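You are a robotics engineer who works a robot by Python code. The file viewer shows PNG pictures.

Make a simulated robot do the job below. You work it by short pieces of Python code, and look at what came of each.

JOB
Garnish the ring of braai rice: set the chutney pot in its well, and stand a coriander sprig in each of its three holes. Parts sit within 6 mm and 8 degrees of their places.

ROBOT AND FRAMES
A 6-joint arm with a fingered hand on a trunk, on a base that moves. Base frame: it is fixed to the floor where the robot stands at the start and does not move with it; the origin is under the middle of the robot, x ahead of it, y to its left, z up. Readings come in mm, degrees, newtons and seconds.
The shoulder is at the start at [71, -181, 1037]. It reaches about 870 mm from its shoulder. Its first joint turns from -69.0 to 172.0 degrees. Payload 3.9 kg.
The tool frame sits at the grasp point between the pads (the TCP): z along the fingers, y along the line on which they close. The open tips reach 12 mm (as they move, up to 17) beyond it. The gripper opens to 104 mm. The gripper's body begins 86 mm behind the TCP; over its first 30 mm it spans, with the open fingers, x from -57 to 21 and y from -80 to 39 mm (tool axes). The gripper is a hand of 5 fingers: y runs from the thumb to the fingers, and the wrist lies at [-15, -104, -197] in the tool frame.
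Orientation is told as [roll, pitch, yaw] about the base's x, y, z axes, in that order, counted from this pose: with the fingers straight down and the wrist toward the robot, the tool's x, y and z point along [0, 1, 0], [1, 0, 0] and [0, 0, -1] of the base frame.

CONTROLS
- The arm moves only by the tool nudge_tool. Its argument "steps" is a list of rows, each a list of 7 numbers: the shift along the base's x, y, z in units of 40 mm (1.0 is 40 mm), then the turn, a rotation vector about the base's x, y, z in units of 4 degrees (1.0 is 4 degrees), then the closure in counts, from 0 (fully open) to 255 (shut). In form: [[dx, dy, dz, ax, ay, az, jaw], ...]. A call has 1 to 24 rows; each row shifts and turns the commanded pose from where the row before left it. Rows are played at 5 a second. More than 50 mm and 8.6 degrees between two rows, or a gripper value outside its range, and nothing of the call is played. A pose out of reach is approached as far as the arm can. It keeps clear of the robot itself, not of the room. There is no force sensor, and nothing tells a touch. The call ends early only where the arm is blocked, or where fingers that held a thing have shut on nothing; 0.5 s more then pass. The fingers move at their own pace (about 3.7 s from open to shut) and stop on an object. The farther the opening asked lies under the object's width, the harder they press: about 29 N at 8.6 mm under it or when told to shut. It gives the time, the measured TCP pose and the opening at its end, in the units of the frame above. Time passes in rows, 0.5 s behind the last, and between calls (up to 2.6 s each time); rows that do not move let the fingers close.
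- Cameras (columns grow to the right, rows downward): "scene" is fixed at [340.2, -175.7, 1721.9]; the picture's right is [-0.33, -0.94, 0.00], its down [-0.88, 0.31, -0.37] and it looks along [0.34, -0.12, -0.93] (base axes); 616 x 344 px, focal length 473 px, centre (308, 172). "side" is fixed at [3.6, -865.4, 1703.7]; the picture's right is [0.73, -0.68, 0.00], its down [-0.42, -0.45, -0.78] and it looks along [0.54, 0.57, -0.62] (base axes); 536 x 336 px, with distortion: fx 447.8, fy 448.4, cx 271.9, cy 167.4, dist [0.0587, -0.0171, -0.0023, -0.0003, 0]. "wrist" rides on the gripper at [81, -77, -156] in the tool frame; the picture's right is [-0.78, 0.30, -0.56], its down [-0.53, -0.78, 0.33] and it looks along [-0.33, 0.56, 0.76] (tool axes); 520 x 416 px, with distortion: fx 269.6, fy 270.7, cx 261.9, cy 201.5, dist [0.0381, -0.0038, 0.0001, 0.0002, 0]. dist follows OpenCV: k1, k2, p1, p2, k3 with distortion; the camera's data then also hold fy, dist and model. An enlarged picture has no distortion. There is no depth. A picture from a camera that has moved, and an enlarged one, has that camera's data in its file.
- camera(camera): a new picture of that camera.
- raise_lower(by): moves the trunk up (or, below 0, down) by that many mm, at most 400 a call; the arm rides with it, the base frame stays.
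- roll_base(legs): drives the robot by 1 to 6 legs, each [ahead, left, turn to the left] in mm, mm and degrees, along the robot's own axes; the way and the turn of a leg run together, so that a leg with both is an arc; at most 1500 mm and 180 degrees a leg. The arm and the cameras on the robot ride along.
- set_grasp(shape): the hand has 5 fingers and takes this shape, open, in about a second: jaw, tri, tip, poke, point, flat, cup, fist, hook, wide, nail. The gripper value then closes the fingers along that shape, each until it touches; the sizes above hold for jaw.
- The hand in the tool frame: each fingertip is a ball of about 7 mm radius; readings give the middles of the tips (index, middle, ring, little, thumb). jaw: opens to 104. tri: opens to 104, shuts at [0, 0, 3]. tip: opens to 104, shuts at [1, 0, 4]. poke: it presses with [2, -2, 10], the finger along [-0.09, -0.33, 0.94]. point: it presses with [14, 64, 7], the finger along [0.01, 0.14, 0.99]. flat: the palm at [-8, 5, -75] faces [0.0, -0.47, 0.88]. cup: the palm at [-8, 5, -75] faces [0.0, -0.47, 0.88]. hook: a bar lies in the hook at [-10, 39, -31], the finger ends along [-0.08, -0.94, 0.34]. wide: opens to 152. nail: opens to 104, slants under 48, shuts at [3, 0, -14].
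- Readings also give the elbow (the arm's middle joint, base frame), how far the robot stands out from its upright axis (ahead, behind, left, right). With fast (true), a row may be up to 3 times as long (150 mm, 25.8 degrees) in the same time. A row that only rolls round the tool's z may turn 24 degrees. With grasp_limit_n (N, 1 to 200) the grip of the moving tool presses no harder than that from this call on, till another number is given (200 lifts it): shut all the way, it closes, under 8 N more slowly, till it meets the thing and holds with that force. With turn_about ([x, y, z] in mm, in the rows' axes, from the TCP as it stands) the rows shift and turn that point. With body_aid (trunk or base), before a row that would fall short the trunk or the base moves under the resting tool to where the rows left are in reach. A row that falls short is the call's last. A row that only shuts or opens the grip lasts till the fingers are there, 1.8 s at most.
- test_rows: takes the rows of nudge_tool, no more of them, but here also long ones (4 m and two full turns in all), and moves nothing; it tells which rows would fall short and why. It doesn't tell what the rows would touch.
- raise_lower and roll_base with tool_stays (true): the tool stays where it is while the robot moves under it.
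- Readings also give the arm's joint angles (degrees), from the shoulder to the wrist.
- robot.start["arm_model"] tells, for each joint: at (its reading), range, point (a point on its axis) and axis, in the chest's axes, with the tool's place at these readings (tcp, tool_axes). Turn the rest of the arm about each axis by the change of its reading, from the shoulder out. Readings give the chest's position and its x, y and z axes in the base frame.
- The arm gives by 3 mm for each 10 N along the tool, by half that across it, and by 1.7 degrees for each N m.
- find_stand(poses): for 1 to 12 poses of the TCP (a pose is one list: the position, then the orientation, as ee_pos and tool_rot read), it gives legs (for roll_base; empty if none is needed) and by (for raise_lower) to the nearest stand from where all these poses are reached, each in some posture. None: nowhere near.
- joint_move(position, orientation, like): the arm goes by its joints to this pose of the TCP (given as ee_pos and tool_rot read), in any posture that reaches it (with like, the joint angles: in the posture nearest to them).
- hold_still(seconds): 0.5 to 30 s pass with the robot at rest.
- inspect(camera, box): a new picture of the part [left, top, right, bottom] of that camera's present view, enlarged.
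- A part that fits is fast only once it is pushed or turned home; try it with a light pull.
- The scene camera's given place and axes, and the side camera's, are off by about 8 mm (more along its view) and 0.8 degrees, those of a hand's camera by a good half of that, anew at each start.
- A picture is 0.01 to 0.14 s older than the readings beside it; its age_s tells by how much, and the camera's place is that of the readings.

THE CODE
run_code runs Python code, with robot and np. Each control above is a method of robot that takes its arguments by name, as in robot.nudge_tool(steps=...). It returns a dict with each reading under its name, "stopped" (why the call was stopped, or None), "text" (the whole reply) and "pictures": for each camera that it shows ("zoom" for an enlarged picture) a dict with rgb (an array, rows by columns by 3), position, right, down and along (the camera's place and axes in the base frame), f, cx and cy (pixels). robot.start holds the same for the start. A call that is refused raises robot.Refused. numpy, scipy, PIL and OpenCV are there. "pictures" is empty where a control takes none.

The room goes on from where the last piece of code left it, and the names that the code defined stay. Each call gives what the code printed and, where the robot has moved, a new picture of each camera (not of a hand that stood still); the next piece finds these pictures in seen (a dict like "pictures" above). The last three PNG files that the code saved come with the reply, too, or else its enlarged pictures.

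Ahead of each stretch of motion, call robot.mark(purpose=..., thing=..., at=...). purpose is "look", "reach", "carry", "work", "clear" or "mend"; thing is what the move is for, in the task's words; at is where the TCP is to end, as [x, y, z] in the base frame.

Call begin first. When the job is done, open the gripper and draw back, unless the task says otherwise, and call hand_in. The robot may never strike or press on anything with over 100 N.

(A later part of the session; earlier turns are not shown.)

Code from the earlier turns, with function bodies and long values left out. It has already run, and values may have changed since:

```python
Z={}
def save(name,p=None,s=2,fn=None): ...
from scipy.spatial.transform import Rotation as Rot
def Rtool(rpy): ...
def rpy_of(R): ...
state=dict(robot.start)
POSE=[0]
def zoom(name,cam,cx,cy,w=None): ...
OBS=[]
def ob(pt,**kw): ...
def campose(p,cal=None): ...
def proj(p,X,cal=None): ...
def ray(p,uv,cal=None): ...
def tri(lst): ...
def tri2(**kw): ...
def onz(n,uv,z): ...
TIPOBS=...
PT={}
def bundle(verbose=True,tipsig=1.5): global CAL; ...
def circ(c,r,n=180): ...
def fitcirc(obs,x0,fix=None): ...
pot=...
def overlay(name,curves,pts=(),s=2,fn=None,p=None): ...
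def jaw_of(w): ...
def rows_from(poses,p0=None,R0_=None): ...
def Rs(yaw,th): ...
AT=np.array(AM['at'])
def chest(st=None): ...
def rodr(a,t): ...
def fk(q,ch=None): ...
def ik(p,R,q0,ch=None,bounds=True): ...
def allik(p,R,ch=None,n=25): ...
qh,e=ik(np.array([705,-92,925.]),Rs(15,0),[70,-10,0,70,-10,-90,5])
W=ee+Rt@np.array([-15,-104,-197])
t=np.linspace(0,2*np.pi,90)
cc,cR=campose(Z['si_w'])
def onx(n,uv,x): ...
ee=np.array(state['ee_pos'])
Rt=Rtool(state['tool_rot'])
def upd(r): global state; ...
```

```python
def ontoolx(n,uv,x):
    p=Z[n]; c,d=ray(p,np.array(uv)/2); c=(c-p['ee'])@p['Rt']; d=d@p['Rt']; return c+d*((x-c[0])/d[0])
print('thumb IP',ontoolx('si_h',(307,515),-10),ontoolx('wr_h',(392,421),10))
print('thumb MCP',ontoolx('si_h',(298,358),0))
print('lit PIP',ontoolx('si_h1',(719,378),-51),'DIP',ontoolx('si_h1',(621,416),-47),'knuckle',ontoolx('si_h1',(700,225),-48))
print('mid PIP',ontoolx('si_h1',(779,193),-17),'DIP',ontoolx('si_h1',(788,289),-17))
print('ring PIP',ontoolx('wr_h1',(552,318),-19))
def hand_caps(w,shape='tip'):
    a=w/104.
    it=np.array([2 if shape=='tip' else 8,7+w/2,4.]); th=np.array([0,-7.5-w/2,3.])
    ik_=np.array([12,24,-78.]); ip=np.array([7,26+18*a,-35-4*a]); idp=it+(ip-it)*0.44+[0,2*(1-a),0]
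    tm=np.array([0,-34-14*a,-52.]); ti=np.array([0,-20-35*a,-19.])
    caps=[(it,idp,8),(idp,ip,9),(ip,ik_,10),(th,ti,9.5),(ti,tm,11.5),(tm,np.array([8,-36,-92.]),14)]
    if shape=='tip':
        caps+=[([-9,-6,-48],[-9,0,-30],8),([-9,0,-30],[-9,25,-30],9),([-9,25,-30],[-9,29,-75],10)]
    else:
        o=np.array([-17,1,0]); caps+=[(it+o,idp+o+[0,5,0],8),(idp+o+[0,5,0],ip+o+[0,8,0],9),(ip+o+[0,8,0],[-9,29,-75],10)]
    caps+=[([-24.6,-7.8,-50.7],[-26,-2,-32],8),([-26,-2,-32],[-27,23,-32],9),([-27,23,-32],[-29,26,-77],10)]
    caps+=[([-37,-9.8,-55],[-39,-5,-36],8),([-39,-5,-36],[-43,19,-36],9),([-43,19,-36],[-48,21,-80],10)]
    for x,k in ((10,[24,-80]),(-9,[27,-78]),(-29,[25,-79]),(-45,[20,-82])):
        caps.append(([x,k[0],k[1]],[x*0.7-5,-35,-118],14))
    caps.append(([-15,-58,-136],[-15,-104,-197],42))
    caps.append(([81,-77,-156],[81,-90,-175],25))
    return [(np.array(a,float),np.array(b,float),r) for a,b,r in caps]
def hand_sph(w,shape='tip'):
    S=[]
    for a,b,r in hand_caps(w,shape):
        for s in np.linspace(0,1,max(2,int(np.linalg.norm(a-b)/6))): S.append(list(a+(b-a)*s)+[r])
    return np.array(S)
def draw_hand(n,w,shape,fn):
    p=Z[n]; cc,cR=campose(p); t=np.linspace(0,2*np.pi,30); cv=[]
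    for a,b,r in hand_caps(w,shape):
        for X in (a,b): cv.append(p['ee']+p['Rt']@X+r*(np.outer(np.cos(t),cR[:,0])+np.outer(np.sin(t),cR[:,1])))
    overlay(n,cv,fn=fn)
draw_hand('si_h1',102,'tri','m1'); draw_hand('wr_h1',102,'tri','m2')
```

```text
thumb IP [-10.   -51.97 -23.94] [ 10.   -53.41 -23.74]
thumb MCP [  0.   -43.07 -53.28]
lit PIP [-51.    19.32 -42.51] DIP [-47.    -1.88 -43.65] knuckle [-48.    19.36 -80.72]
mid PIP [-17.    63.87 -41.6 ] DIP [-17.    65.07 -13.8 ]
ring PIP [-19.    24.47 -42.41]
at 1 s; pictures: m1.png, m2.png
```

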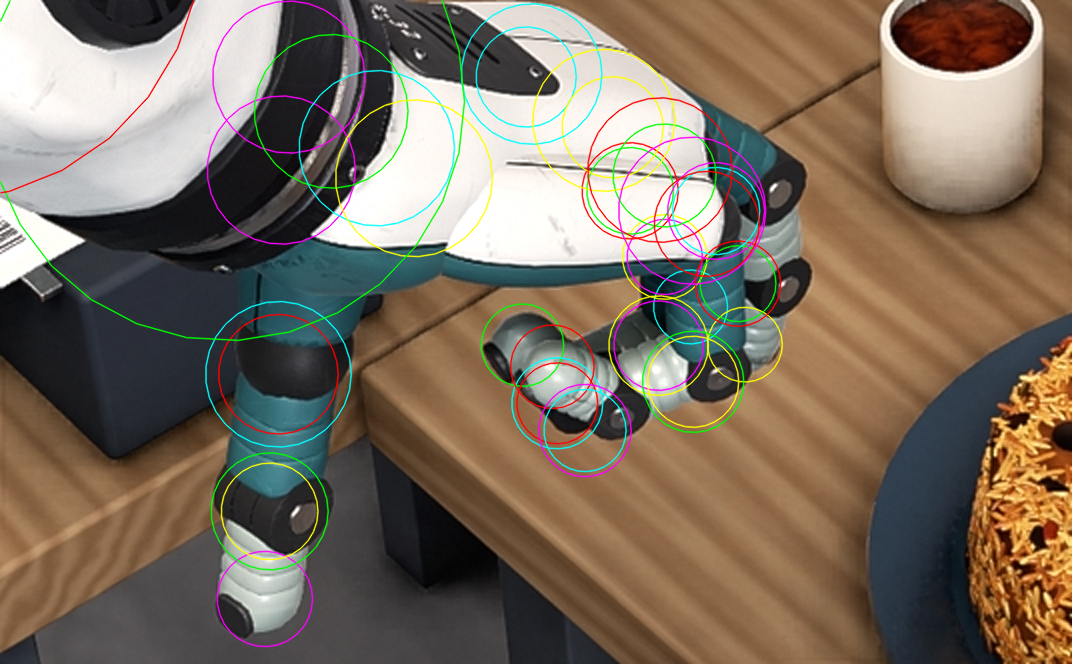

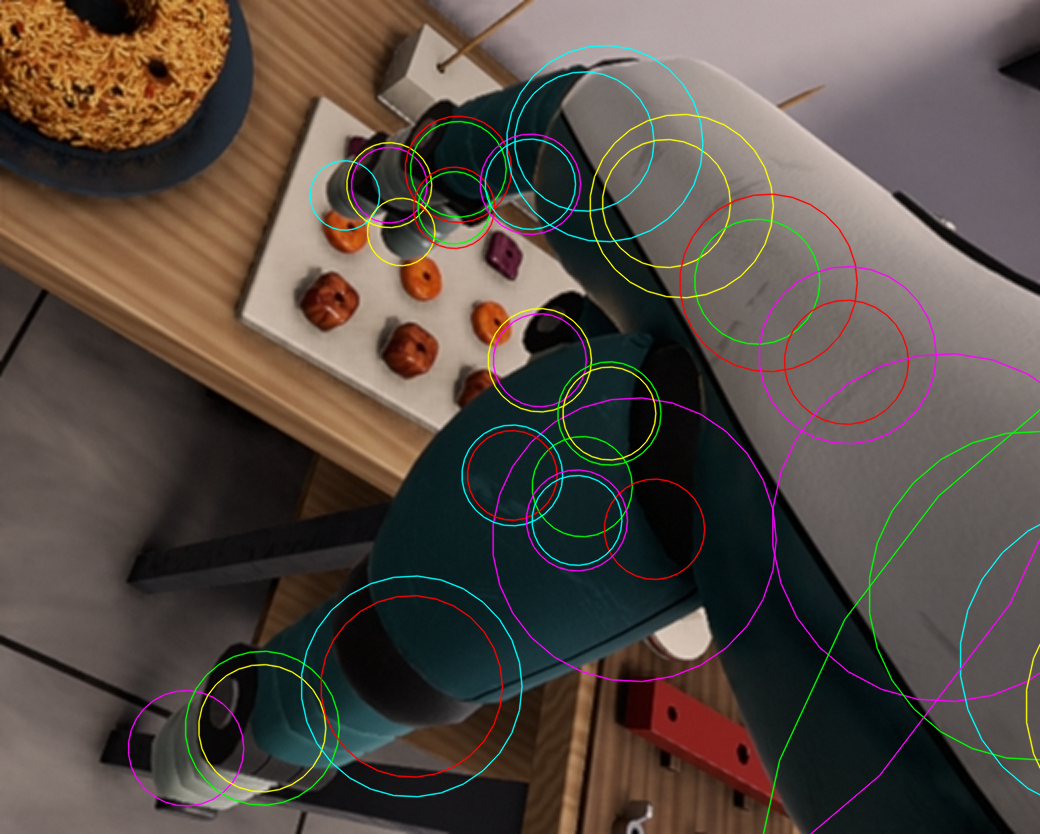

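```python
def hand_caps(w,shape='tip'):
    a=w/104.
    it=np.array([2 if shape=='tip' else 8,7+w/2,4.]); th=np.array([0,-7.5-w/2,3.])
    ik_=np.array([12,26,-78.]); ip=np.array([7,26+18*a,-35-4*a]); idp=it+(ip-it)*0.44+[0,2*(1-a),0]
    tm=np.array([0,-28-15*a,-53.]); ti=np.array([0,-19-34*a,-22.])
    caps=[(it,idp,7.5),(idp,ip,8.5),(ip,ik_,9.5),(th,ti,8.5),(ti,tm,11),(tm,np.array([8,-36,-92.]),14)]
    if shape=='tip':
        caps+=[([-9,-6,-48],[-9,2,-37],8),([-9,2,-37],[-9,27,-37],8.5),([-9,27,-37],[-9,30,-78],9.5)]
    else:
        o=np.array([-17,1,0]); caps+=[(it+o,idp+o+[0,11,0],8),(idp+o+[0,11,0],ip+o+[0,19,0],9),(ip+o+[0,19,0],[-9,30,-78],10)]
    caps+=[([-24.6,-7.8,-50.7],[-26,0,-40],8),([-26,0,-40],[-27,24,-41],8.5),([-27,24,-41],[-29,26,-79],9.5)]
    caps+=[([-37,-9.8,-55],[-39,-2,-43],8),([-39,-2,-43],[-43,19,-42],8.5),([-43,19,-42],[-48,20,-80],9.5)]
    for x,k in ((10,[24,-80]),(-9,[27,-78]),(-29,[25,-79]),(-45,[18,-82])):
        caps.append(([x,k[0],k[1]],[x*0.7-5,-35,-118],14))
    caps.append(([-15,-62,-142],[-15,-104,-197],42))
    caps.append(([85,-85,-170],[85,-95,-180],22))
    return [(np.array(a,float),np.array(b,float),r) for a,b,r in caps]
def segd(P,a,b):
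    a=np.array(a,float);b=np.array(b,float); t=np.clip((P-a)@(b-a)/max((b-a)@(b-a),1e-9),0,1); return np.linalg.norm(P-a-t[:,None]*(b-a),axis=1)
def cyl(P,c,r,top):
    dr=np.linalg.norm(P[:,:2]-np.array(c)[:2],axis=1)-r; dz=P[:,2]-top
    return np.where((dr>0)&(dz>0),np.hypot(dr,dz),np.maximum(dr,dz))
GP=np.array([1,0,4.])
def clear(g,R,w,sprigs,potin=True):
    S=hand_sph(w); P=np.array(g)+(S[:,:3]-GP)@R.T; r=S[:,3]; C=(PT['HA']+PT['HB']+PT['HC'])/3
    d={}
    d['wall']=(PT['R1'][0]+67-P[:,0]-r).min()
    o=[]
    for b,t1,t2 in (('R3','O1a','O1b'),('R5','O2a','O2b')):
        m=PT[b]+[0,0,50]; o+=[segd(P,PT[b],m),segd(P,m,PT[t1]),segd(P,m,PT[t2])]
    d['onion']=(np.min(o,0)-3-r).min()
    if sprigs: d['sprig']=min((np.linalg.norm(P-(PT[s]+[0,0,48]),axis=1)-23-r).min() for s in sprigs)
    dx=np.abs(P[:,0]-PT['R3'][0])-25; dz=P[:,2]-PT['R3'][2]
    d['rack']=(np.where((dx>0)&(dz>0),np.hypot(dx,dz),np.maximum(dx,dz))-r).min()
    d['ring']=(cyl(P,C,84,C[2]+2)-r).min()
    d['pot']=(cyl(P,C,28,C[2]+19)-r).min()
    return {k:round(float(v)) for k,v in d.items()}
def vis(g,R,X,cam):
    S=hand_sph(5)[:-2]; P=np.array(g)+(S[:,:3]-GP)@R.T; r=S[:,3]
    P=np.vstack([P,np.array(g)+[0,0,33]]); r=np.append(r,21)
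    c=np.array(g)+R@(np.array([81,-77,-156])-GP) if cam=='wrist' else robot.start['pictures'][cam]['position']
    return round(float((segd(P,X,c)-r).min()))
for th in (40,50,60):
    print('theta',th)
    for yaw in (-45,-60,-75,-90):
        print(' rack4',yaw,clear(PT['R4']+[0,0,16],Rs(yaw,th),24,['R2']))
    for h in ('HA','HB','HC'):
        for yaw in (0,-30,-60,-90):
            g=PT[h]+[0,0,50]
            print(' ',h,yaw,clear(PT[h]+[0,0,16],Rs(yaw,th),18,[x for x in ('HA','HB','HC') if x<h]),[vis(g,Rs(yaw,th),g-[0,0,38],c) for c in('scene','side','wrist')])
```

```text
theta 40
 rack4 -45 {'wall': 46, 'onion': 0, 'sprig': 90, 'rack': 8, 'ring': 38, 'pot': 43}
 rack4 -60 {'wall': 50, 'onion': 13, 'sprig': 85, 'rack': 8, 'ring': 27, 'pot': 40}
 rack4 -75 {'wall': 55, 'onion': 20, 'sprig': 77, 'rack': 8, 'ring': 19, 'pot': 44}
 rack4 -90 {'wall': 60, 'onion': 28, 'sprig': 69, 'rack': 8, 'ring': 11, 'pot': 45}
  HA 0 {'wall': 148, 'onion': 75, 'rack': 80, 'ring': 6, 'pot': 2} [0, 4, -6]
  HA -30 {'wall': 165, 'onion': 95, 'rack': 84, 'ring': 6, 'pot': 1} [-3, -15, -6]
  HA -60 {'wall': 173, 'onion': 110, 'rack': 89, 'ring': 6, 'pot': -1} [-9, -6, -6]
  HA -90 {'wall': 181, 'onion': 117, 'rack': 96, 'ring': 6, 'pot': -6} [1, 4, -6]
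  HB 0 {'wall': 233, 'onion': 164, 'sprig': 25, 'rack': 157, 'ring': 6, 'pot': -6} [-4, -16, -6]
  HB -30 {'wall': 250, 'onion': 184, 'sprig': 40, 'rack': 164, 'ring': 6, 'pot': 4} [-6, -11, -6]
  HB -60 {'wall': 258, 'onion': 191, 'sprig': 55, 'rack': 170, 'ring': 6, 'pot': 3} [-4, -9, -6]
  HB -90 {'wall': 266, 'onion': 197, 'sprig': 65, 'rack': 177, 'ring': 6, 'pot': 8} [1, 6, -6]
  HC 0 {'wall': 234, 'onion': 164, 'sprig': 55, 'rack': 158, 'ring': 6, 'pot': 14} [0, -2, -6]
  HC -30 {'wall': 250, 'onion': 179, 'sprig': 65, 'rack': 165, 'ring': 6, 'pot': 23} [-4, -18, -6]
  HC -60 {'wall': 258, 'onion': 187, 'sprig': 57, 'rack': 170, 'ring': 6, 'pot': 16} [-7, -12, -6]
  HC -90 {'wall': 266, 'onion': 195, 'sprig': 41, 'rack': 178, 'ring': 6, 'pot': 8} [-2, 2, -6]
theta 50
 rack4 -45 {'wall': 47, 'onion': 4, 'sprig': 90, 'rack': 4, 'ring': 25, 'pot': 23}
 rack4 -60 {'wall': 50, 'onion': 14, 'sprig': 87, 'rack': 7, 'ring': 13, 'pot': 17}
 rack4 -75 {'wall': 55, 'onion': 21, 'sprig': 79, 'rack': 7, 'ring': 4, 'pot': 22}
 rack4 -90 {'wall': 60, 'onion': 29, 'sprig': 71, 'rack': 7, 'ring': -2, 'pot': 32}
  HA 0 {'wall': 148, 'onion': 77, 'rack': 75, 'ring': 5, 'pot': 2} [0, 8, -10]
  HA -30 {'wall': 166, 'onion': 97, 'rack': 84, 'ring': 0, 'pot': -1} [-3, -25, -10]
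  HA -60 {'wall': 173, 'onion': 111, 'rack': 89, 'ring': 0, 'pot': -7} [-7, -6, -10]
  HA -90 {'wall': 181, 'onion': 117, 'rack': 96, 'ring': 0, 'pot': -17} [2, 0, -10]
  HB 0 {'wall': 233, 'onion': 163, 'sprig': 24, 'rack': 155, 'ring': 0, 'pot': -17} [-4, 0, -10]
  HB -30 {'wall': 251, 'onion': 184, 'sprig': 41, 'rack': 164, 'ring': 0, 'pot': -1} [-6, -12, -10]
  HB -60 {'wall': 258, 'onion': 191, 'sprig': 57, 'rack': 170, 'ring': 0, 'pot': 3} [-4, -6, -10]
  HB -90 {'wall': 266, 'onion': 197, 'sprig': 65, 'rack': 178, 'ring': 5, 'pot': 8} [1, 2, -10]
  HC 0 {'wall': 234, 'onion': 165, 'sprig': 57, 'rack': 155, 'ring': 5, 'pot': 15} [0, 5, -10]
  HC -30 {'wall': 252, 'onion': 181, 'sprig': 66, 'rack': 165, 'ring': 5, 'pot': 23} [-4, -17, -10]
  HC -60 {'wall': 259, 'onion': 188, 'sprig': 60, 'rack': 170, 'ring': 5, 'pot': 16} [-8, -10, -10]
  HC -90 {'wall': 267, 'onion': 196, 'sprig': 44, 'rack': 178, 'ring': 5, 'pot': 8} [-1, -3, -10]
theta 60
 rack4 -45 {'wall': 47, 'onion': 5, 'sprig': 90, 'rack': -4, 'ring': 6, 'pot': 4}
 rack4 -60 {'wall': 50, 'onion': 13, 'sprig': 87, 'rack': 7, 'ring': -4, 'pot': -7}
 rack4 -75 {'wall': 55, 'onion': 23, 'sprig': 81, 'rack': 7, 'ring': -13, 'pot': -3}
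 rack4 -90 {'wall': 60, 'onion': 30, 'sprig': 73, 'rack': 7, 'ring': -17, 'pot': 22}
  HA 0 {'wall': 148, 'onion': 78, 'rack': 72, 'ring': -6, 'pot': 2} [0, 5, -10]
  HA -30 {'wall': 167, 'onion': 99, 'rack': 84, 'ring': -11, 'pot': -3} [-3, -9, -10]
  HA -60 {'wall': 173, 'onion': 111, 'rack': 89, 'ring': -11, 'pot': -8} [-5, -9, -10]
  HA -90 {'wall': 181, 'onion': 117, 'rack': 96, 'ring': -11, 'pot': -25} [3, -4, -10]
  HB 0 {'wall': 233, 'onion': 163, 'sprig': 25, 'rack': 152, 'ring': -11, 'pot': -22} [-4, 2, -10]
  HB -30 {'wall': 252, 'onion': 184, 'sprig': 44, 'rack': 165, 'ring': -11, 'pot': -3} [-6, -11, -10]
  HB -60 {'wall': 258, 'onion': 191, 'sprig': 59, 'rack': 170, 'ring': -11, 'pot': 3} [-4, -8, -10]
  HB -90 {'wall': 266, 'onion': 197, 'sprig': 65, 'rack': 178, 'ring': 1, 'pot': 8} [1, 1, -10]
  HC 0 {'wall': 234, 'onion': 166, 'sprig': 59, 'rack': 152, 'ring': 5, 'pot': 15} [0, 2, -10]
  HC -30 {'wall': 253, 'onion': 182, 'sprig': 66, 'rack': 165, 'ring': 5, 'pot': 23} [-4, -7, -10]
  HC -60 {'wall': 259, 'onion': 188, 'sprig': 60, 'rack': 170, 'ring': 5, 'pot': 15} [-7, -8, -10]
  HC -90 {'wall': 267, 'onion': 196, 'sprig': 46, 'rack': 178, 'ring': 5, 'pot': 8} [-1, -4, -10]
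at 1 s; pictures: none, as the robot has not moved
```

```python
PL=[('pot',[714,-88,845],Rs(10,0)),('potH',[714,-88,905],Rs(10,0)),('wellH',[642,-296,910],Rs(0,0)),('well',[642,-296,850],Rs(0,0)),
    ('s1',[819,-95,833],Rs(-60,42)),('s1H',[819,-95,900],Rs(-60,42)),('s2',[819,-160,833],Rs(-70,42)),('s4',[819,-289,833],Rs(-70,42)),
    ('HA',[699,-296,853],Rs(0,42)),('HAh',[699,-296,900],Rs(0,42)),('HB',[614,-247,853],Rs(-90,42)),('HBh',[614,-247,900],Rs(-90,42)),('HC',[614,-345,853],Rs(-90,42)),('HC60',[614,-345,853],Rs(-60,42))]
cp,cR=chest()
for dx,dy,dz,hd in ((0,0,0,0),(0,80,0,0),(0,120,0,0),(0,100,80,0),(-20,200,0,-12)):
    Rz=Rot.from_euler('z',hd,degrees=True).as_matrix()
    ch=(Rz@cp+[dx,dy,dz],Rz@cR); print(dx,dy,dz,hd)
    for nm,p,R in PL:
        q,e=ik(np.array(p,float),R,[60,5,0,80,0,-80,40],ch); print('  ',nm,np.round(q),round(e,1),np.round(fk(q,ch)[2][3]))
print(robot.find_stand(poses=[list(map(float,p))+[float(a) for a in rpy_of(R)] for nm,p,R in PL if nm not in('HC60','s4')])['text'])
```

```text
0 0 0 0
   pot [ 69. -16.   0.  72.  -9. -91.  -3.] 0.0 [351. -92. 880.]
   potH [ 76. -15.   0.  71.  -8. -97.  -2.] 0.0 [368. -93. 915.]
   wellH [  67.   12.    0.   94.   12. -111.    1.] 0.0 [ 349. -248.  867.]
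   well [  59.   12.    0.   96.   12. -104.    1.] 0.0 [ 323. -250.  830.]
   s1 [ 69. -17.   0.  51. -37. -60.  89.] 0.0 [349. -84. 881.]
   s1H [ 75. -18.   0.  53. -35. -68.  86.] 0.0 [363. -81. 910.]
   s2 [ 69. -13.   0.  50. -40. -63.  97.] 0.0 [ 355. -107.  880.]
   s4 [ 69.   0.   0.  54. -25. -61.  87.] 0.0 [ 361. -183.  874.]
   HA [ 65.  27.   0.  71.  59. -85.  16.] 0.0 [ 320. -332.  875.]
   HAh [ 69.  27.   0.  72.  59. -90.  19.] 0.0 [ 333. -332.  896.]
   HB [ 44. -18.   0. 103. -54. -88.  86.] 0.0 [257. -81. 780.]
   HBh [ 50. -18.   0. 104. -55. -94.  82.] 0.0 [284. -81. 802.]
   HC [ 44.   2.   0. 106. -35. -93.  88.] 0.0 [ 265. -193.  767.]
   HC60 [ 37.  23.   0. 116.   5. -88.  78.] 0.0 [ 220. -309.  768.]
0 80 0 0
   pot [ 68.  -5.   0.  76.   1. -94.  -6.] 0.0 [359. -70. 872.]
   potH [ 75.  -5.   0.  74.   1. -99.  -6.] 0.0 [377. -70. 908.]
   wellH [  67.   24.    0.   89.   24. -106.   -0.] 0.0 [ 334. -235.  882.]
   well [ 59.  25.   0.  91.  25. -99.   0.] 0.0 [ 308. -239.  847.]
   s1 [ 67.  -9.   0.  57. -27. -61.  82.] 0.0 [353. -49. 868.]
   s1H [ 73.  -9.   0.  59. -26. -69.  79.] 0.0 [369. -47. 898.]
   s2 [ 69.  -5.   0.  54. -31. -63.  90.] 0.0 [359. -73. 872.]
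   s4 [ 71.   9.   0.  49. -17. -58.  82.] 0.0 [ 365. -151.  887.]
   HA [ 74.  33.   0.  52.  63. -86.   2.] 0.0 [ 330. -279.  926.]
   HAh [ 79.  33.   0.  53.  62. -90.   6.] 0.0 [ 337. -280.  946.]
   HB [ 44.  -2.   0. 105. -39. -93.  87.] 0.0 [266. -92. 767.]
   HBh [ 50.  -2.   0. 106. -39. -98.  83.] 0.0 [295. -92. 790.]
   HC [ 42.  18.   0. 104. -19. -93.  93.] 0.0 [ 250. -205.  777.]
   HC60 [ 32.  42.   0. 111.  21. -77.  86.] 0.0 [ 179. -324.  815.]
0 120 0 0
   pot [ 69.  -0.   0.  76.   6. -94.  -8.] 0.0 [360. -60. 872.]
   potH [  76.   -0.    0.   74.    6. -100.   -7.] 0.0 [378. -60. 908.]
   wellH [  68.   29.    0.   85.   28. -103.   -3.] 0.0 [ 326. -221.  894.]
   well [ 60.  30.   0.  86.  29. -96.  -2.] 0.0 [ 301. -225.  860.]
   s1 [ 67.  -5.   0.  58. -22. -62.  79.] 0.0 [355. -33. 866.]
   s1H [ 73.  -5.   0.  60. -21. -69.  76.] 0.0 [372. -33. 896.]
   s2 [ 69.  -1.   0.  54. -27. -62.  87.] 0.0 [361. -58. 873.]
   s4 [ 74.  12.   0.  44. -13. -54.  79.] 0.0 [ 367. -132.  901.]
   HA [ 89.  33.   0.  25.  58. -84. -13.] 0.0 [ 348. -243.  997.]
   HAh [ 91.  33.   0.  30.  57. -88.  -8.] 0.0 [ 348. -244. 1009.]
   HB [ 44.   7.   0. 105. -31. -94.  89.] 0.0 [263. -99. 767.]
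   HBh [ 50.   7.   0. 106. -31. -99.  85.] 0.0 [ 291. -100.  790.]
   HC [ 42.  26.   0. 102. -12. -91.  96.] 0.0 [ 238. -207.  789.]
   HC60 [ 30.  50.   0. 107.  28. -70.  87.] 0.0 [ 161. -315.  842.]
0 100 80 0
   pot [ 61.  -3.   0.  74.   3. -85.  -8.] 0.0 [335. -65. 915.]
   potH [ 66.  -3.   0.  76.   3. -92.  -7.] 0.0 [354. -65. 941.]
   wellH [ 57.  27.   0.  89.  27. -95.  -1.] 0.0 [ 296. -233.  924.]
   well [ 51.  27.   0.  87.  27. -87.  -1.] 0.0 [ 274. -229.  899.]
   s1 [ 63.  -6.   0.  50. -28. -51.  86.] 0.0 [340. -44. 924.]
   s1H [ 66.  -7.   0.  57. -25. -60.  81.] 0.0 [352. -41. 942.]
   s2 [ 64.  -2.   0.  46. -32. -52.  96.] 0.0 [347. -67. 931.]
   s4 [ 69.  10.   0.  38. -18. -44.  86.] 0.0 [ 357. -139.  956.]
   HA [ 79.  32.   0.  29.  63. -78. -15.] 0.0 [ 341. -255. 1027.]
   HAh [ 77.  33.   0.  40.  63. -83.  -7.] 0.0 [ 334. -261. 1020.]
   HB [ 35.   2.   0. 101. -35. -83.  96.] 0.0 [219. -95. 820.]
   HBh [ 40.   2.   0. 104. -35. -89.  91.] 0.0 [245. -95. 834.]
   HC [ 34.  21.   0.  99. -18. -81. 101.] 0.0 [ 206. -198.  836.]
   HC60 [ 24.  41.   0. 104.  18. -63.  86.] 0.0 [ 148. -298.  877.]
-20 200 0 -12
   pot [ 83.  -6.   0.  45.   8. -80. -16.] 0.0 [332. -25. 951.]
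   potH [ 90.  -6.   0.  43.   9. -84. -15.] 0.0 [340. -27. 988.]
   wellH [ 89.  15.   0.  46.  18. -87. -20.] 0.0 [ 306. -140.  985.]
   well [ 82.  15.   0.  49.  20. -83. -20.] 0.0 [ 296. -140.  946.]
   s1 [ 92.  -9.   0.   6. -25. -34.  85.] 1.1 [ 343.   -7. 1002.]
   s1H [ 93. -10.   0.  17. -20. -46.  78.] 0.0 [ 344.   -5. 1009.]
   s2 [ 92.  -6.   0.   5. -34. -34.  98.] 11.3 [ 341.  -27. 1000.]
   s4 [ 91.   4.   0.   7. -22. -28.  84.] 42.1 [329. -83. 994.]
   HA [ 93.  22.   0.  20.  53. -72. -16.] 59.5 [ 288. -177. 1011.]
   HAh [ 97.  22.   0.  20.  51. -74. -13.] 58.4 [ 288. -178. 1033.]
   HB [ 54.  -0.   0.  87. -29. -81.  85.] 0.0 [246. -40. 806.]
   HBh [ 60.  -0.   0.  87. -29. -86.  82.] 0.0 [266. -44. 829.]
   HC [ 58.  13.   0.  78. -16. -76.  85.] 0.0 [ 240. -115.  827.]
   HC60 [ 57.  25.   0.  80.  21. -71.  57.] 0.0 [ 206. -178.  841.]
legs: [[0.0, 0.0, 15.0]]
by: 0.0
at 1 s; pictures: scene, wrist, side
```

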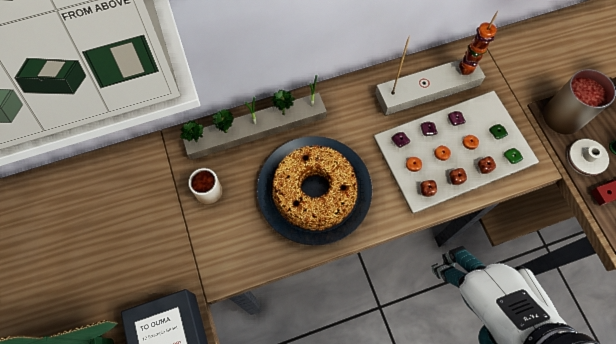

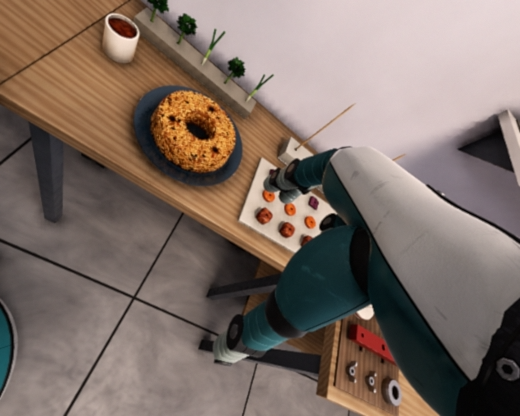

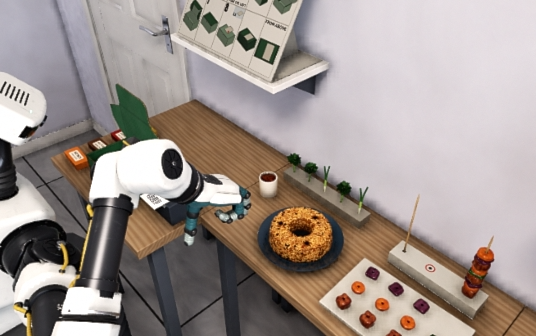

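```python
robot.mark(purpose='reach',thing='chutney pot',at=[712,-89,895])
upd(robot.roll_base(legs=[[20,100,0]]))
qh,e=ik(np.array([712,-89,895.]),Rs(5,0),[70,-5,0,75,0,-95,0]); print(qh,e)
q0=np.array(state['joint angles'])
for s in np.linspace(0,1,21)[10:]:
    q=q0+(qh-q0)*s; a,B,P=fk(q); print(round(s,2),a,rpy_of(B),'elbow',P[3],'wrist',P[5],'finger',a+B@[-9,74,0])
```

```text
clock: 2.5
ee_pos: [347.1, -265.3, 1121.4]
tool_rot: [-0.1, 0.0, 0.1]
opening: 102.0
shape: tri
fingertips: [[7.9, 57.4, 3.3], [-9.0, 58.5, 4.0], [-24.9, -7.4, -55.0], [-35.5, -8.4, -61.3], [0.1, -59.6, 2.3]]
joint angles: [67.5, 110.6, 0.0, 129.9, 116.5, -90.6, 36.9]
elbow: [17.8, -389.1, 1130.1]
trunk travel left (down, up): [-156.0, 301.0]
robot x, y, heading: [20.5, 101.1, 0.2]
stands out: [402.0, 302.0, 284.0, 573.0]
chest position: [53.3, 100.1, 1047.0]
chest axes: [[0.972, 0.0024, -0.2348], [-0.0018, 1.0, 0.0028], [0.2348, -0.0023, 0.972]]
[  70.66   -3.54    0.     81.91   -0.34 -102.1    -2.73] 1.2339874662251427e-13
0.5 [ 591.71 -325.88 1081.83] [  5.66 -20.54  -0.49] elbow [ 271.13 -343.19  952.53] wrist [ 425.25 -358.88 1227.62] finger [ 661.23 -335.43 1106.96]
0.55 [ 614.01 -318.47 1063.59] [  6.26 -19.89  -1.24] elbow [ 292.39 -322.29  938.64] wrist [ 448.87 -351.36 1210.89] finger [ 683.72 -328.94 1087.84]
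0.6 [ 634.92 -307.2  1043.81] [  6.65 -18.79  -1.79] elbow [ 311.89 -298.96  926.1 ] wrist [ 472.37 -339.91 1194.02] finger [ 704.99 -318.33 1066.66]
0.65 [ 654.06 -291.95 1023.01] [  6.78 -17.28  -2.07] elbow [ 329.45 -273.43  915.02] wrist [ 495.37 -324.46 1177.33] finger [ 724.66 -303.45 1043.98]
0.7 [ 671.06 -272.75 1001.73] [  6.63 -15.42  -2.04] elbow [ 344.87 -245.96  905.51] wrist [ 517.47 -305.02 1161.17] finger [ 742.31 -284.23 1020.4 ]
0.75 [ 685.59 -249.72  980.54] [  6.2  -13.27  -1.68] elbow [ 357.99 -216.81  897.65] wrist [ 538.28 -281.66 1145.87] finger [ 757.54 -260.78  996.58]
0.8 [ 697.31 -223.11  960.02] [  5.48 -10.88  -0.98] elbow [ 368.68 -186.28  891.5 ] wrist [ 557.39 -254.53 1131.74] finger [ 769.98 -233.31  973.14]
0.85 [ 705.99 -193.27  940.72] [ 4.48 -8.31  0.06] elbow [ 376.82 -154.68  887.1 ] wrist [ 574.42 -223.81 1119.07] finger [ 779.32 -202.17  950.71]
0.9 [ 711.4  -160.63  923.14] [ 3.23 -5.61  1.41] elbow [ 382.31 -122.3   884.5 ] wrist [ 588.97 -189.78 1108.12] finger [ 785.29 -167.8   929.87]
0.95 [ 713.42 -125.7   907.77] [ 1.73 -2.82  3.07] elbow [385.1  -89.47 883.7 ] wrist [ 600.7  -152.75 1099.12] finger [ 787.72 -130.72  911.14]
1.0 [712. -89. 895.] [0. 0. 5.] elbow [385.14 -56.53 884.69] wrist [ 609.26 -113.09 1092.27] finger [786.5  -91.52 895.  ]
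at 3 s; pictures: scene, wrist, side
```

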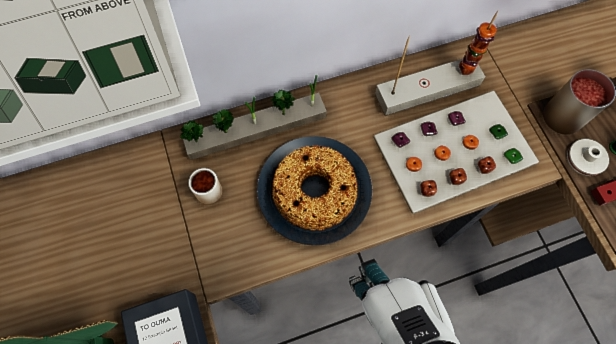

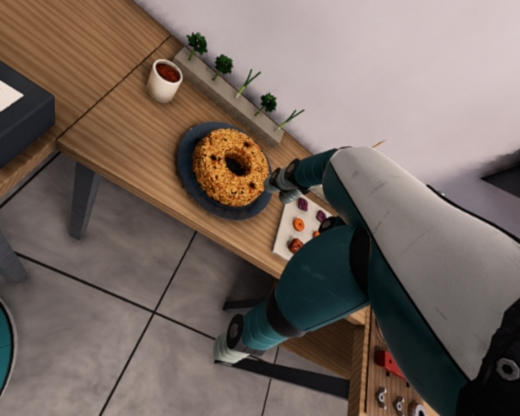

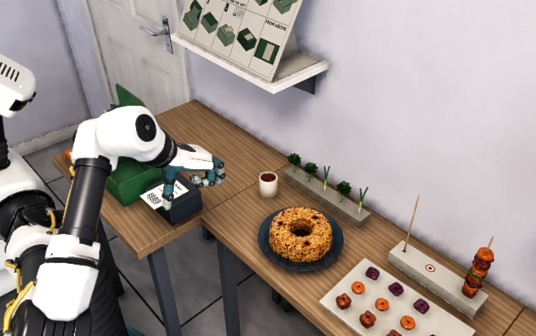

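```python
FULL={}
def zat(name,cam,X,w=None):
    # zoom centred on a 3D point
    if cam=='wrist':
        ee=np.array(state['ee_pos']);Rt=Rtool(state['tool_rot']); p0=robot.start['pictures']['wrist']; e0=np.array(robot.start['ee_pos']);R00=Rtool(robot.start['tool_rot']); T=Rt@R00.T
        p=dict(p0,cam='wrist',position=ee+T@(p0['position']-e0),right=T@p0['right'],down=T@p0['down'],along=T@p0['along'])
    else: p=dict(robot.start['pictures'][cam],cam=cam)
    uv=proj(p,X); return zoom(name,cam,uv[0],uv[1],w)
def pred(name,keys=None):
    p=Z[name]; h,w=p['rgb'].shape[:2]; o={}
    for k,X in PT.items():
        if k.startswith('h_'): X=p['ee']+p['Rt']@X
        uv=proj(p,X)
        if 0<uv[0]<w and 0<uv[1]<h and (keys is None or k in keys): o[k]=tuple(float(round(a*2,1)) for a in uv)
    print(name,o)
def tool2w(x): return np.array(state['ee_pos'])+Rtool(state['tool_rot'])@np.array(x,float)
zat('wr2','wrist',[730,-230,820],170); save('wr2'); pred('wr2')
zat('sc2','scene',tool2w([-15,10,-110]),150); save('sc2'); pred('sc2')
zat('si2','side',tool2w([-15,0,-65]),120); save('si2'); pred('si2')
p=Z['si2'];print(2*proj(p,p['ee']+p['tips']@p['Rt'].T))
for n in ('wr_ring','wr_h1','wr2'):
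    p=Z[n]; print((p['position']-p['ee'])@p['Rt'],np.array([p['right'],p['down'],p['along']]).ravel()@np.kron(np.eye(3),p['Rt'])*100)
```

```text
wr2 {'HA': (646.9, 557.6), 'HB': (442.4, 637.8), 'HC': (678.2, 804.7), 'Kb': (809.8, 581.4), 'Kfr': (878.7, 476.4), 'Knl': (210.3, 33.5), 'Knr': (848.8, 549.6), 'O1a': (677.6, 103.7), 'O1b': (731.5, 118.8), 'O2a': (949.2, 348.4), 'O2b': (999.3, 346.8), 'R1': (299.4, 48.2), 'R2': (443.4, 166.1), 'R3': (577.4, 276.4), 'R4': (702.9, 379.7), 'R5': (821.3, 476.5)}
sc2 {'h_s1': (738.6, 405.6), 'h_s2': (865.0, 602.6), 'h_s3': (550.6, 476.9)}
si2 {'h_s1': (543.0, 161.8), 'h_s2': (430.3, 137.0), 'h_s3': (474.2, 110.3)}
[[715.5  417.82]
 [763.84 451.68]
 [541.2  409.67]
 [563.45 411.73]
 [305.28 665.81]]
[  82.    -78.93 -156.24] [-77.68  29.83 -55.46 -53.41 -77.87  32.93 -33.36  55.2   76.43]
[  81.9  -79.2 -156.2] [-77.75  29.75 -55.41 -53.37 -77.82  33.1  -33.26  55.3   76.39]
[  80.26  -77.56 -155.14] [-77.73  29.73 -55.43 -53.36 -77.85  33.05 -33.33  55.27  76.38]
at 3 s; pictures: wr2.png, sc2.png, si2.png
```

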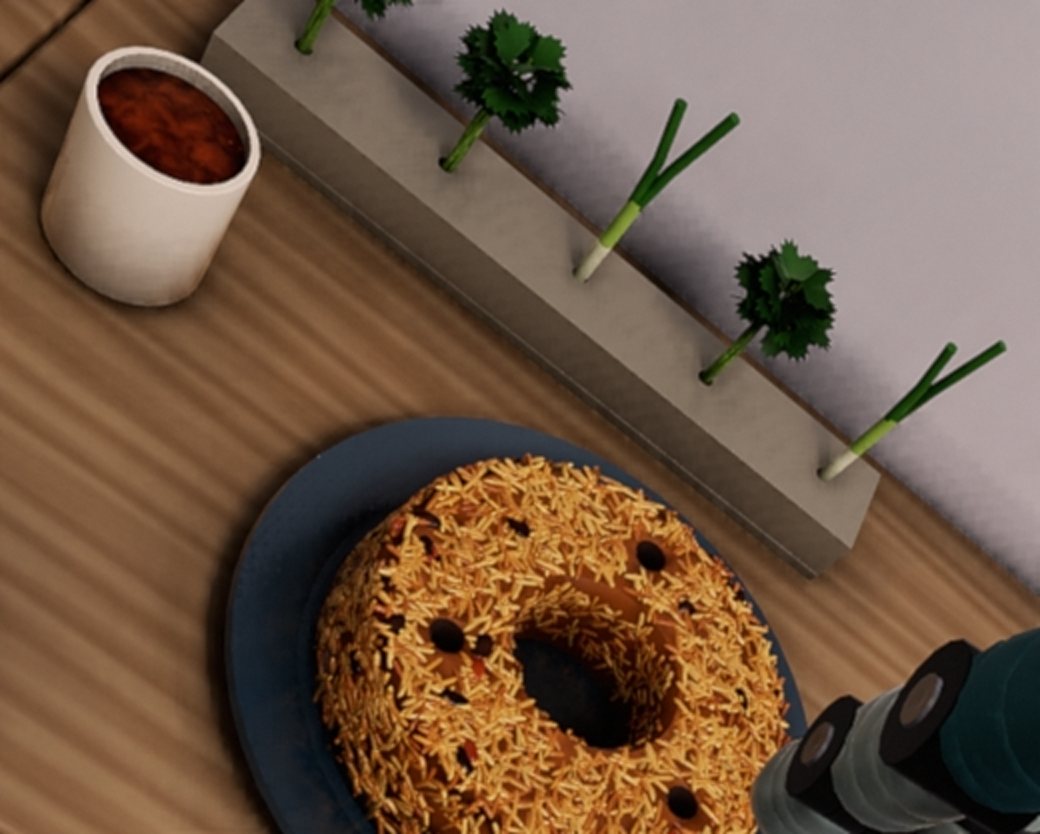

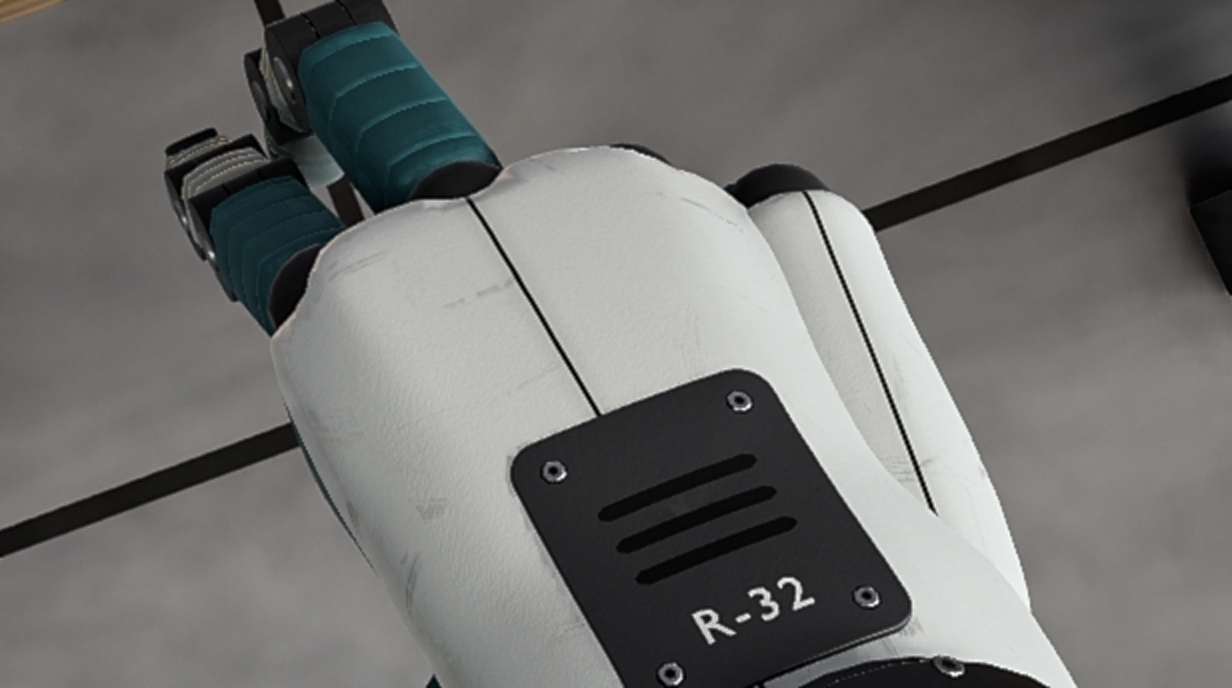

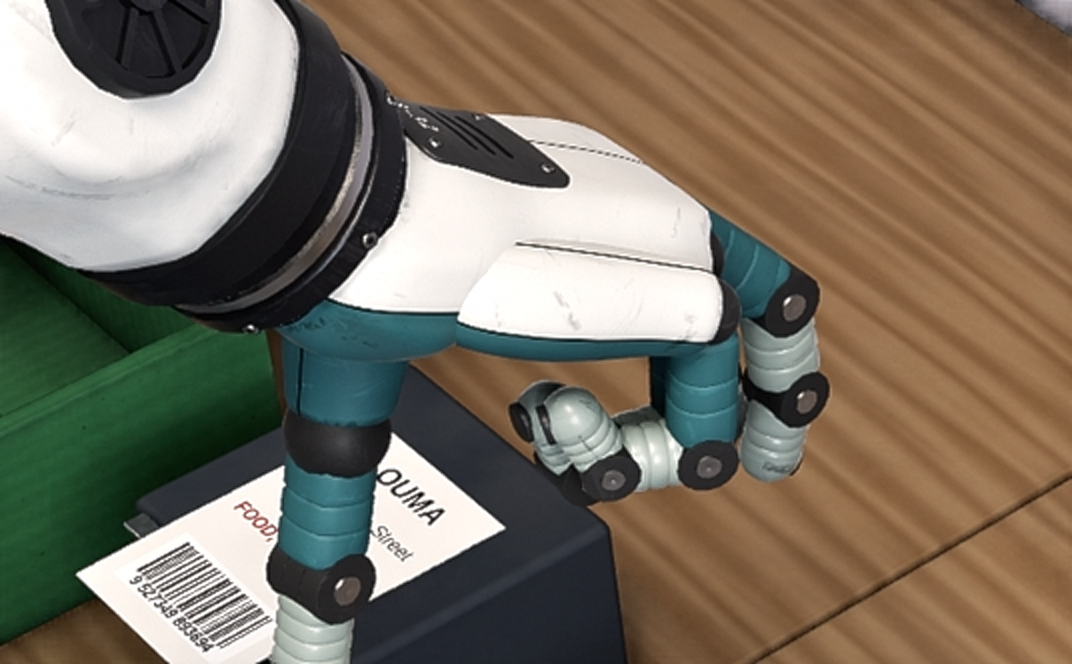

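```python
ob('HA',wr2=(651,556)); ob('HB',wr2=(446.5,635.5)); ob('HC',wr2=(682,802.5)); ob('Kb',wr2=(813,578)); ob('Kfr',wr2=(882,474)); ob('Knl',wr2=(214,32)); ob('Knr',wr2=(852,548))
ob('O1a',wr2=(681,102)); ob('O1b',wr2=(735,117)); ob('O2a',wr2=(952,346)); ob('O2b',wr2=(1002,345)); ob('R1',wr2=(303,47)); ob('R2',wr2=(447,164.5)); ob('R4',wr2=(706,378)); ob('R5',wr2=(824.5,474.5))
ob('h_s1',sc2=(739.5,401),si2=(548,168)); ob('h_s2',sc2=(866.5,596),si2=(435,144)); ob('h_s3',sc2=(553,471),si2=(479,117)); ob('h_s4',sc_h=(834,577),sc2=(670,673),si_h=(0,0)); OBS.pop()
PT['h_s4']=np.array([-1.5,-23.9,-134.2])
TIPOBS.append(('si2',1,(771,453)))
robot.mark(purpose='reach',thing='chutney pot',at=[712,-89,895])
upd(robot.joint_move(position=[712,-89,895],orientation=[0,0,5],like=[float(a) for a in qh]))
```

```text
clock: 8.1
ee_pos: [712.2, -89.1, 894.5]
tool_rot: [-0.1, -0.1, 4.9]
opening: 102.1
shape: tri
fingertips: [[7.9, 57.4, 3.3], [-9.0, 58.5, 4.0], [-24.9, -7.4, -55.0], [-35.5, -8.4, -61.3], [0.1, -59.6, 2.3]]
joint angles: [70.7, -4.2, 0.0, 83.1, -1.3, -103.0, -2.8]
elbow: [386.4, -54.8, 884.3]
trunk travel left (down, up): [-156.0, 301.0]
robot x, y, heading: [20.5, 101.0, 0.2]
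stands out: [769.0, 302.0, 284.0, 284.0]
chest position: [57.1, 99.1, 1044.3]
chest axes: [[0.9713, 0.0021, -0.2378], [-0.0018, 1.0, 0.0018], [0.2378, -0.0013, 0.9713]]
at 8 s; pictures: scene, wrist, side
```

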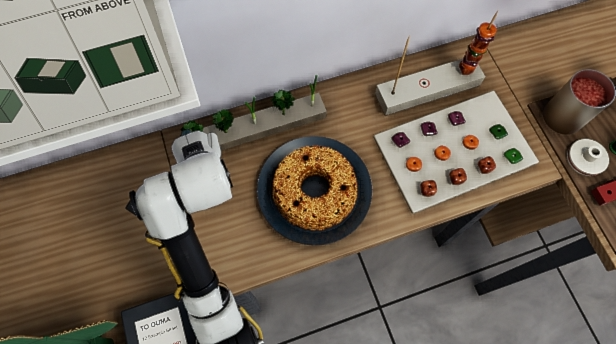

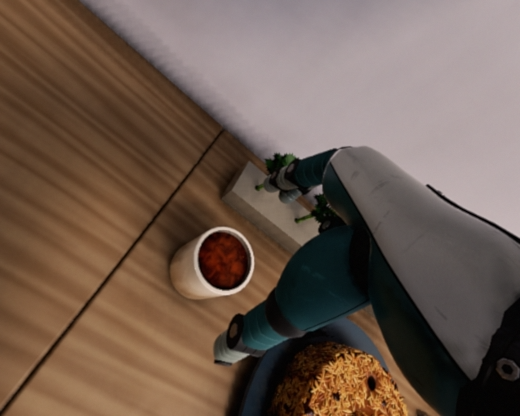

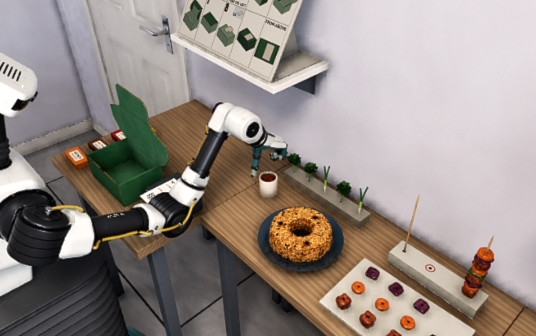

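```python
PT['pot']=pot[:3].copy()
zoom('wr3','wrist',243,228,170); save('wr3'); pred('wr3')
zoom('wr3b','wrist',340,375,110); save('wr3b'); pred('wr3b')
zat('si3','side',tool2w([-15,0,-40]),110); save('si3'); pred('si3')
zat('sc3','scene',tool2w([-15,10,-110]),103)
p=Z['si3'];print(2*proj(p,p['ee']+p['tips']@p['Rt'].T))
for n in ('wr3',):
    p=Z[n]; print((p['position']-p['ee'])@p['Rt'],np.array([p['right'],p['down'],p['along']]).ravel()@np.kron(np.eye(3),p['Rt'])*100)
```

```text
wr3 {'Knl': (446.8, 199.4), 'R1': (604.3, 186.0), 'R2': (848.6, 385.5), 'pot': (407.6, 625.1)}
wr3b {'HA': (816.7, 552.7), 'Kb': (948.6, 11.8)}
si3 {'Knl': (654.7, 474.7), 'O1a': (1051.6, 425.3), 'R1': (760.2, 476.8), 'R2': (902.4, 568.1), 'h_s1': (567.7, 131.4), 'h_s2': (510.0, 114.5), 'h_s3': (505.3, 99.2), 'h_s4': (446.6, 82.7), 'pot': (509.0, 530.0)}
[[608.01 329.4 ]
 [650.53 350.91]
 [547.37 312.89]
 [571.82 311.39]
 [369.91 510.74]]
[  82.04  -78.29 -155.08] [-77.52  29.65 -55.77 -53.53 -77.71  33.11 -33.52  55.53  76.12]
at 8 s; pictures: wr3.png, wr3b.png, si3.png
```

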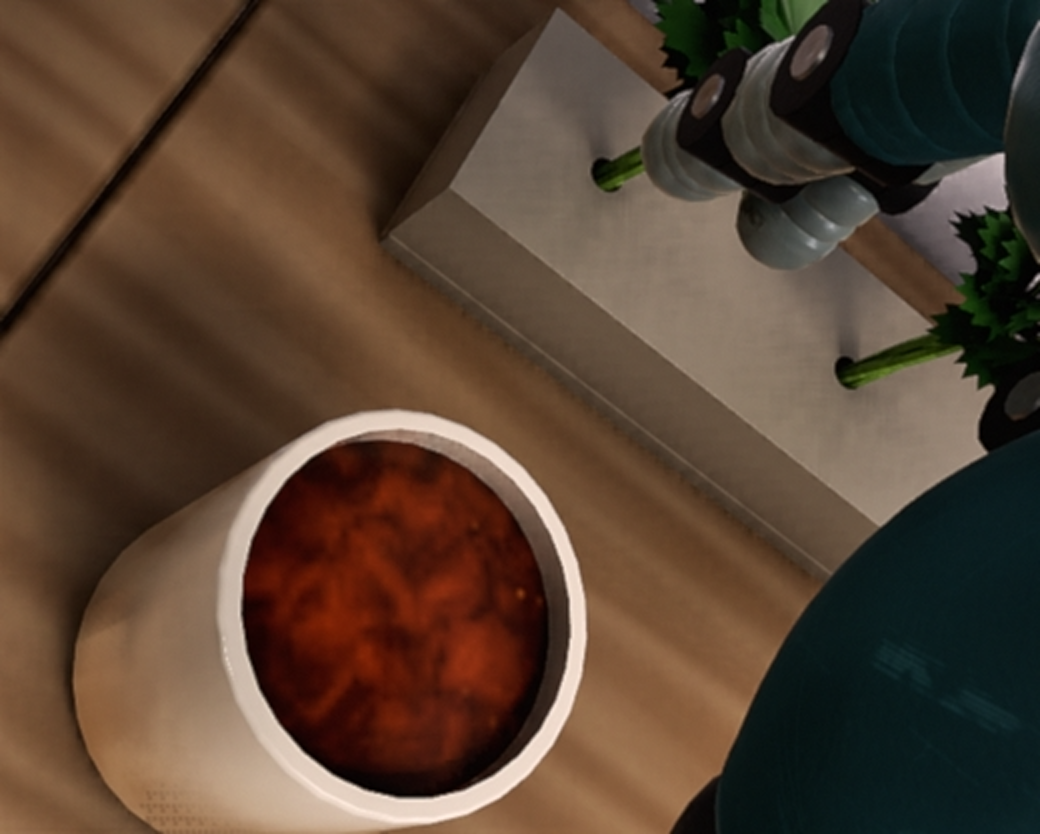

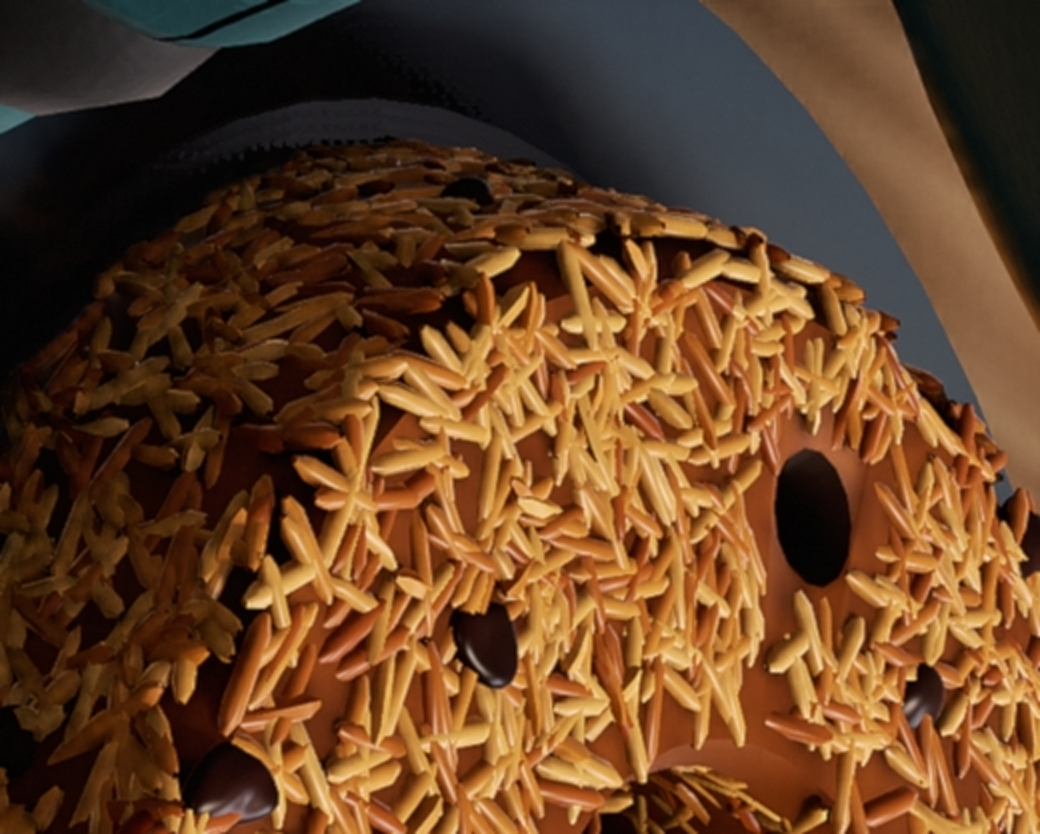

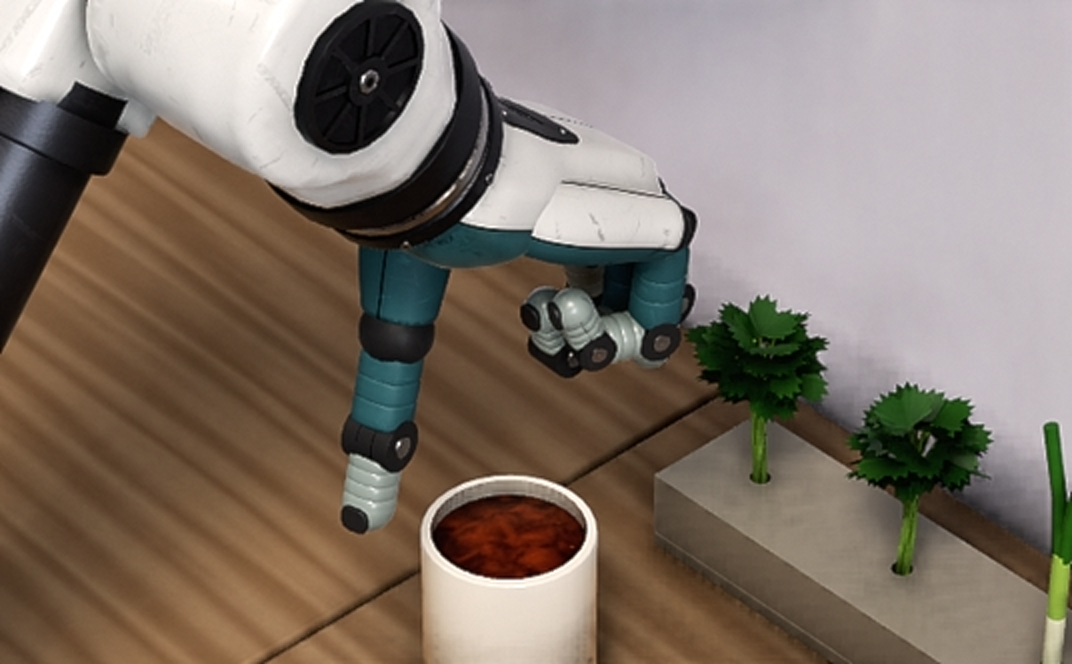

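```python
save('sc3'); pred('sc3')
overlay('wr3',[circ(pot[:3],pot[3])],[PT['R1'],PT['R2'],PT['Knl']])
```

```text
sc3 {'Knl': (582.8, 507.0), 'R1': (683.5, 343.5), 'R2': (1036.1, 234.3), 'h_s1': (706.0, 353.0), 'h_s2': (738.9, 446.8), 'h_s3': (537.9, 418.4), 'h_s4': (565.7, 516.2)}
at 8 s; pictures: sc3.png, wr3_o.png
```

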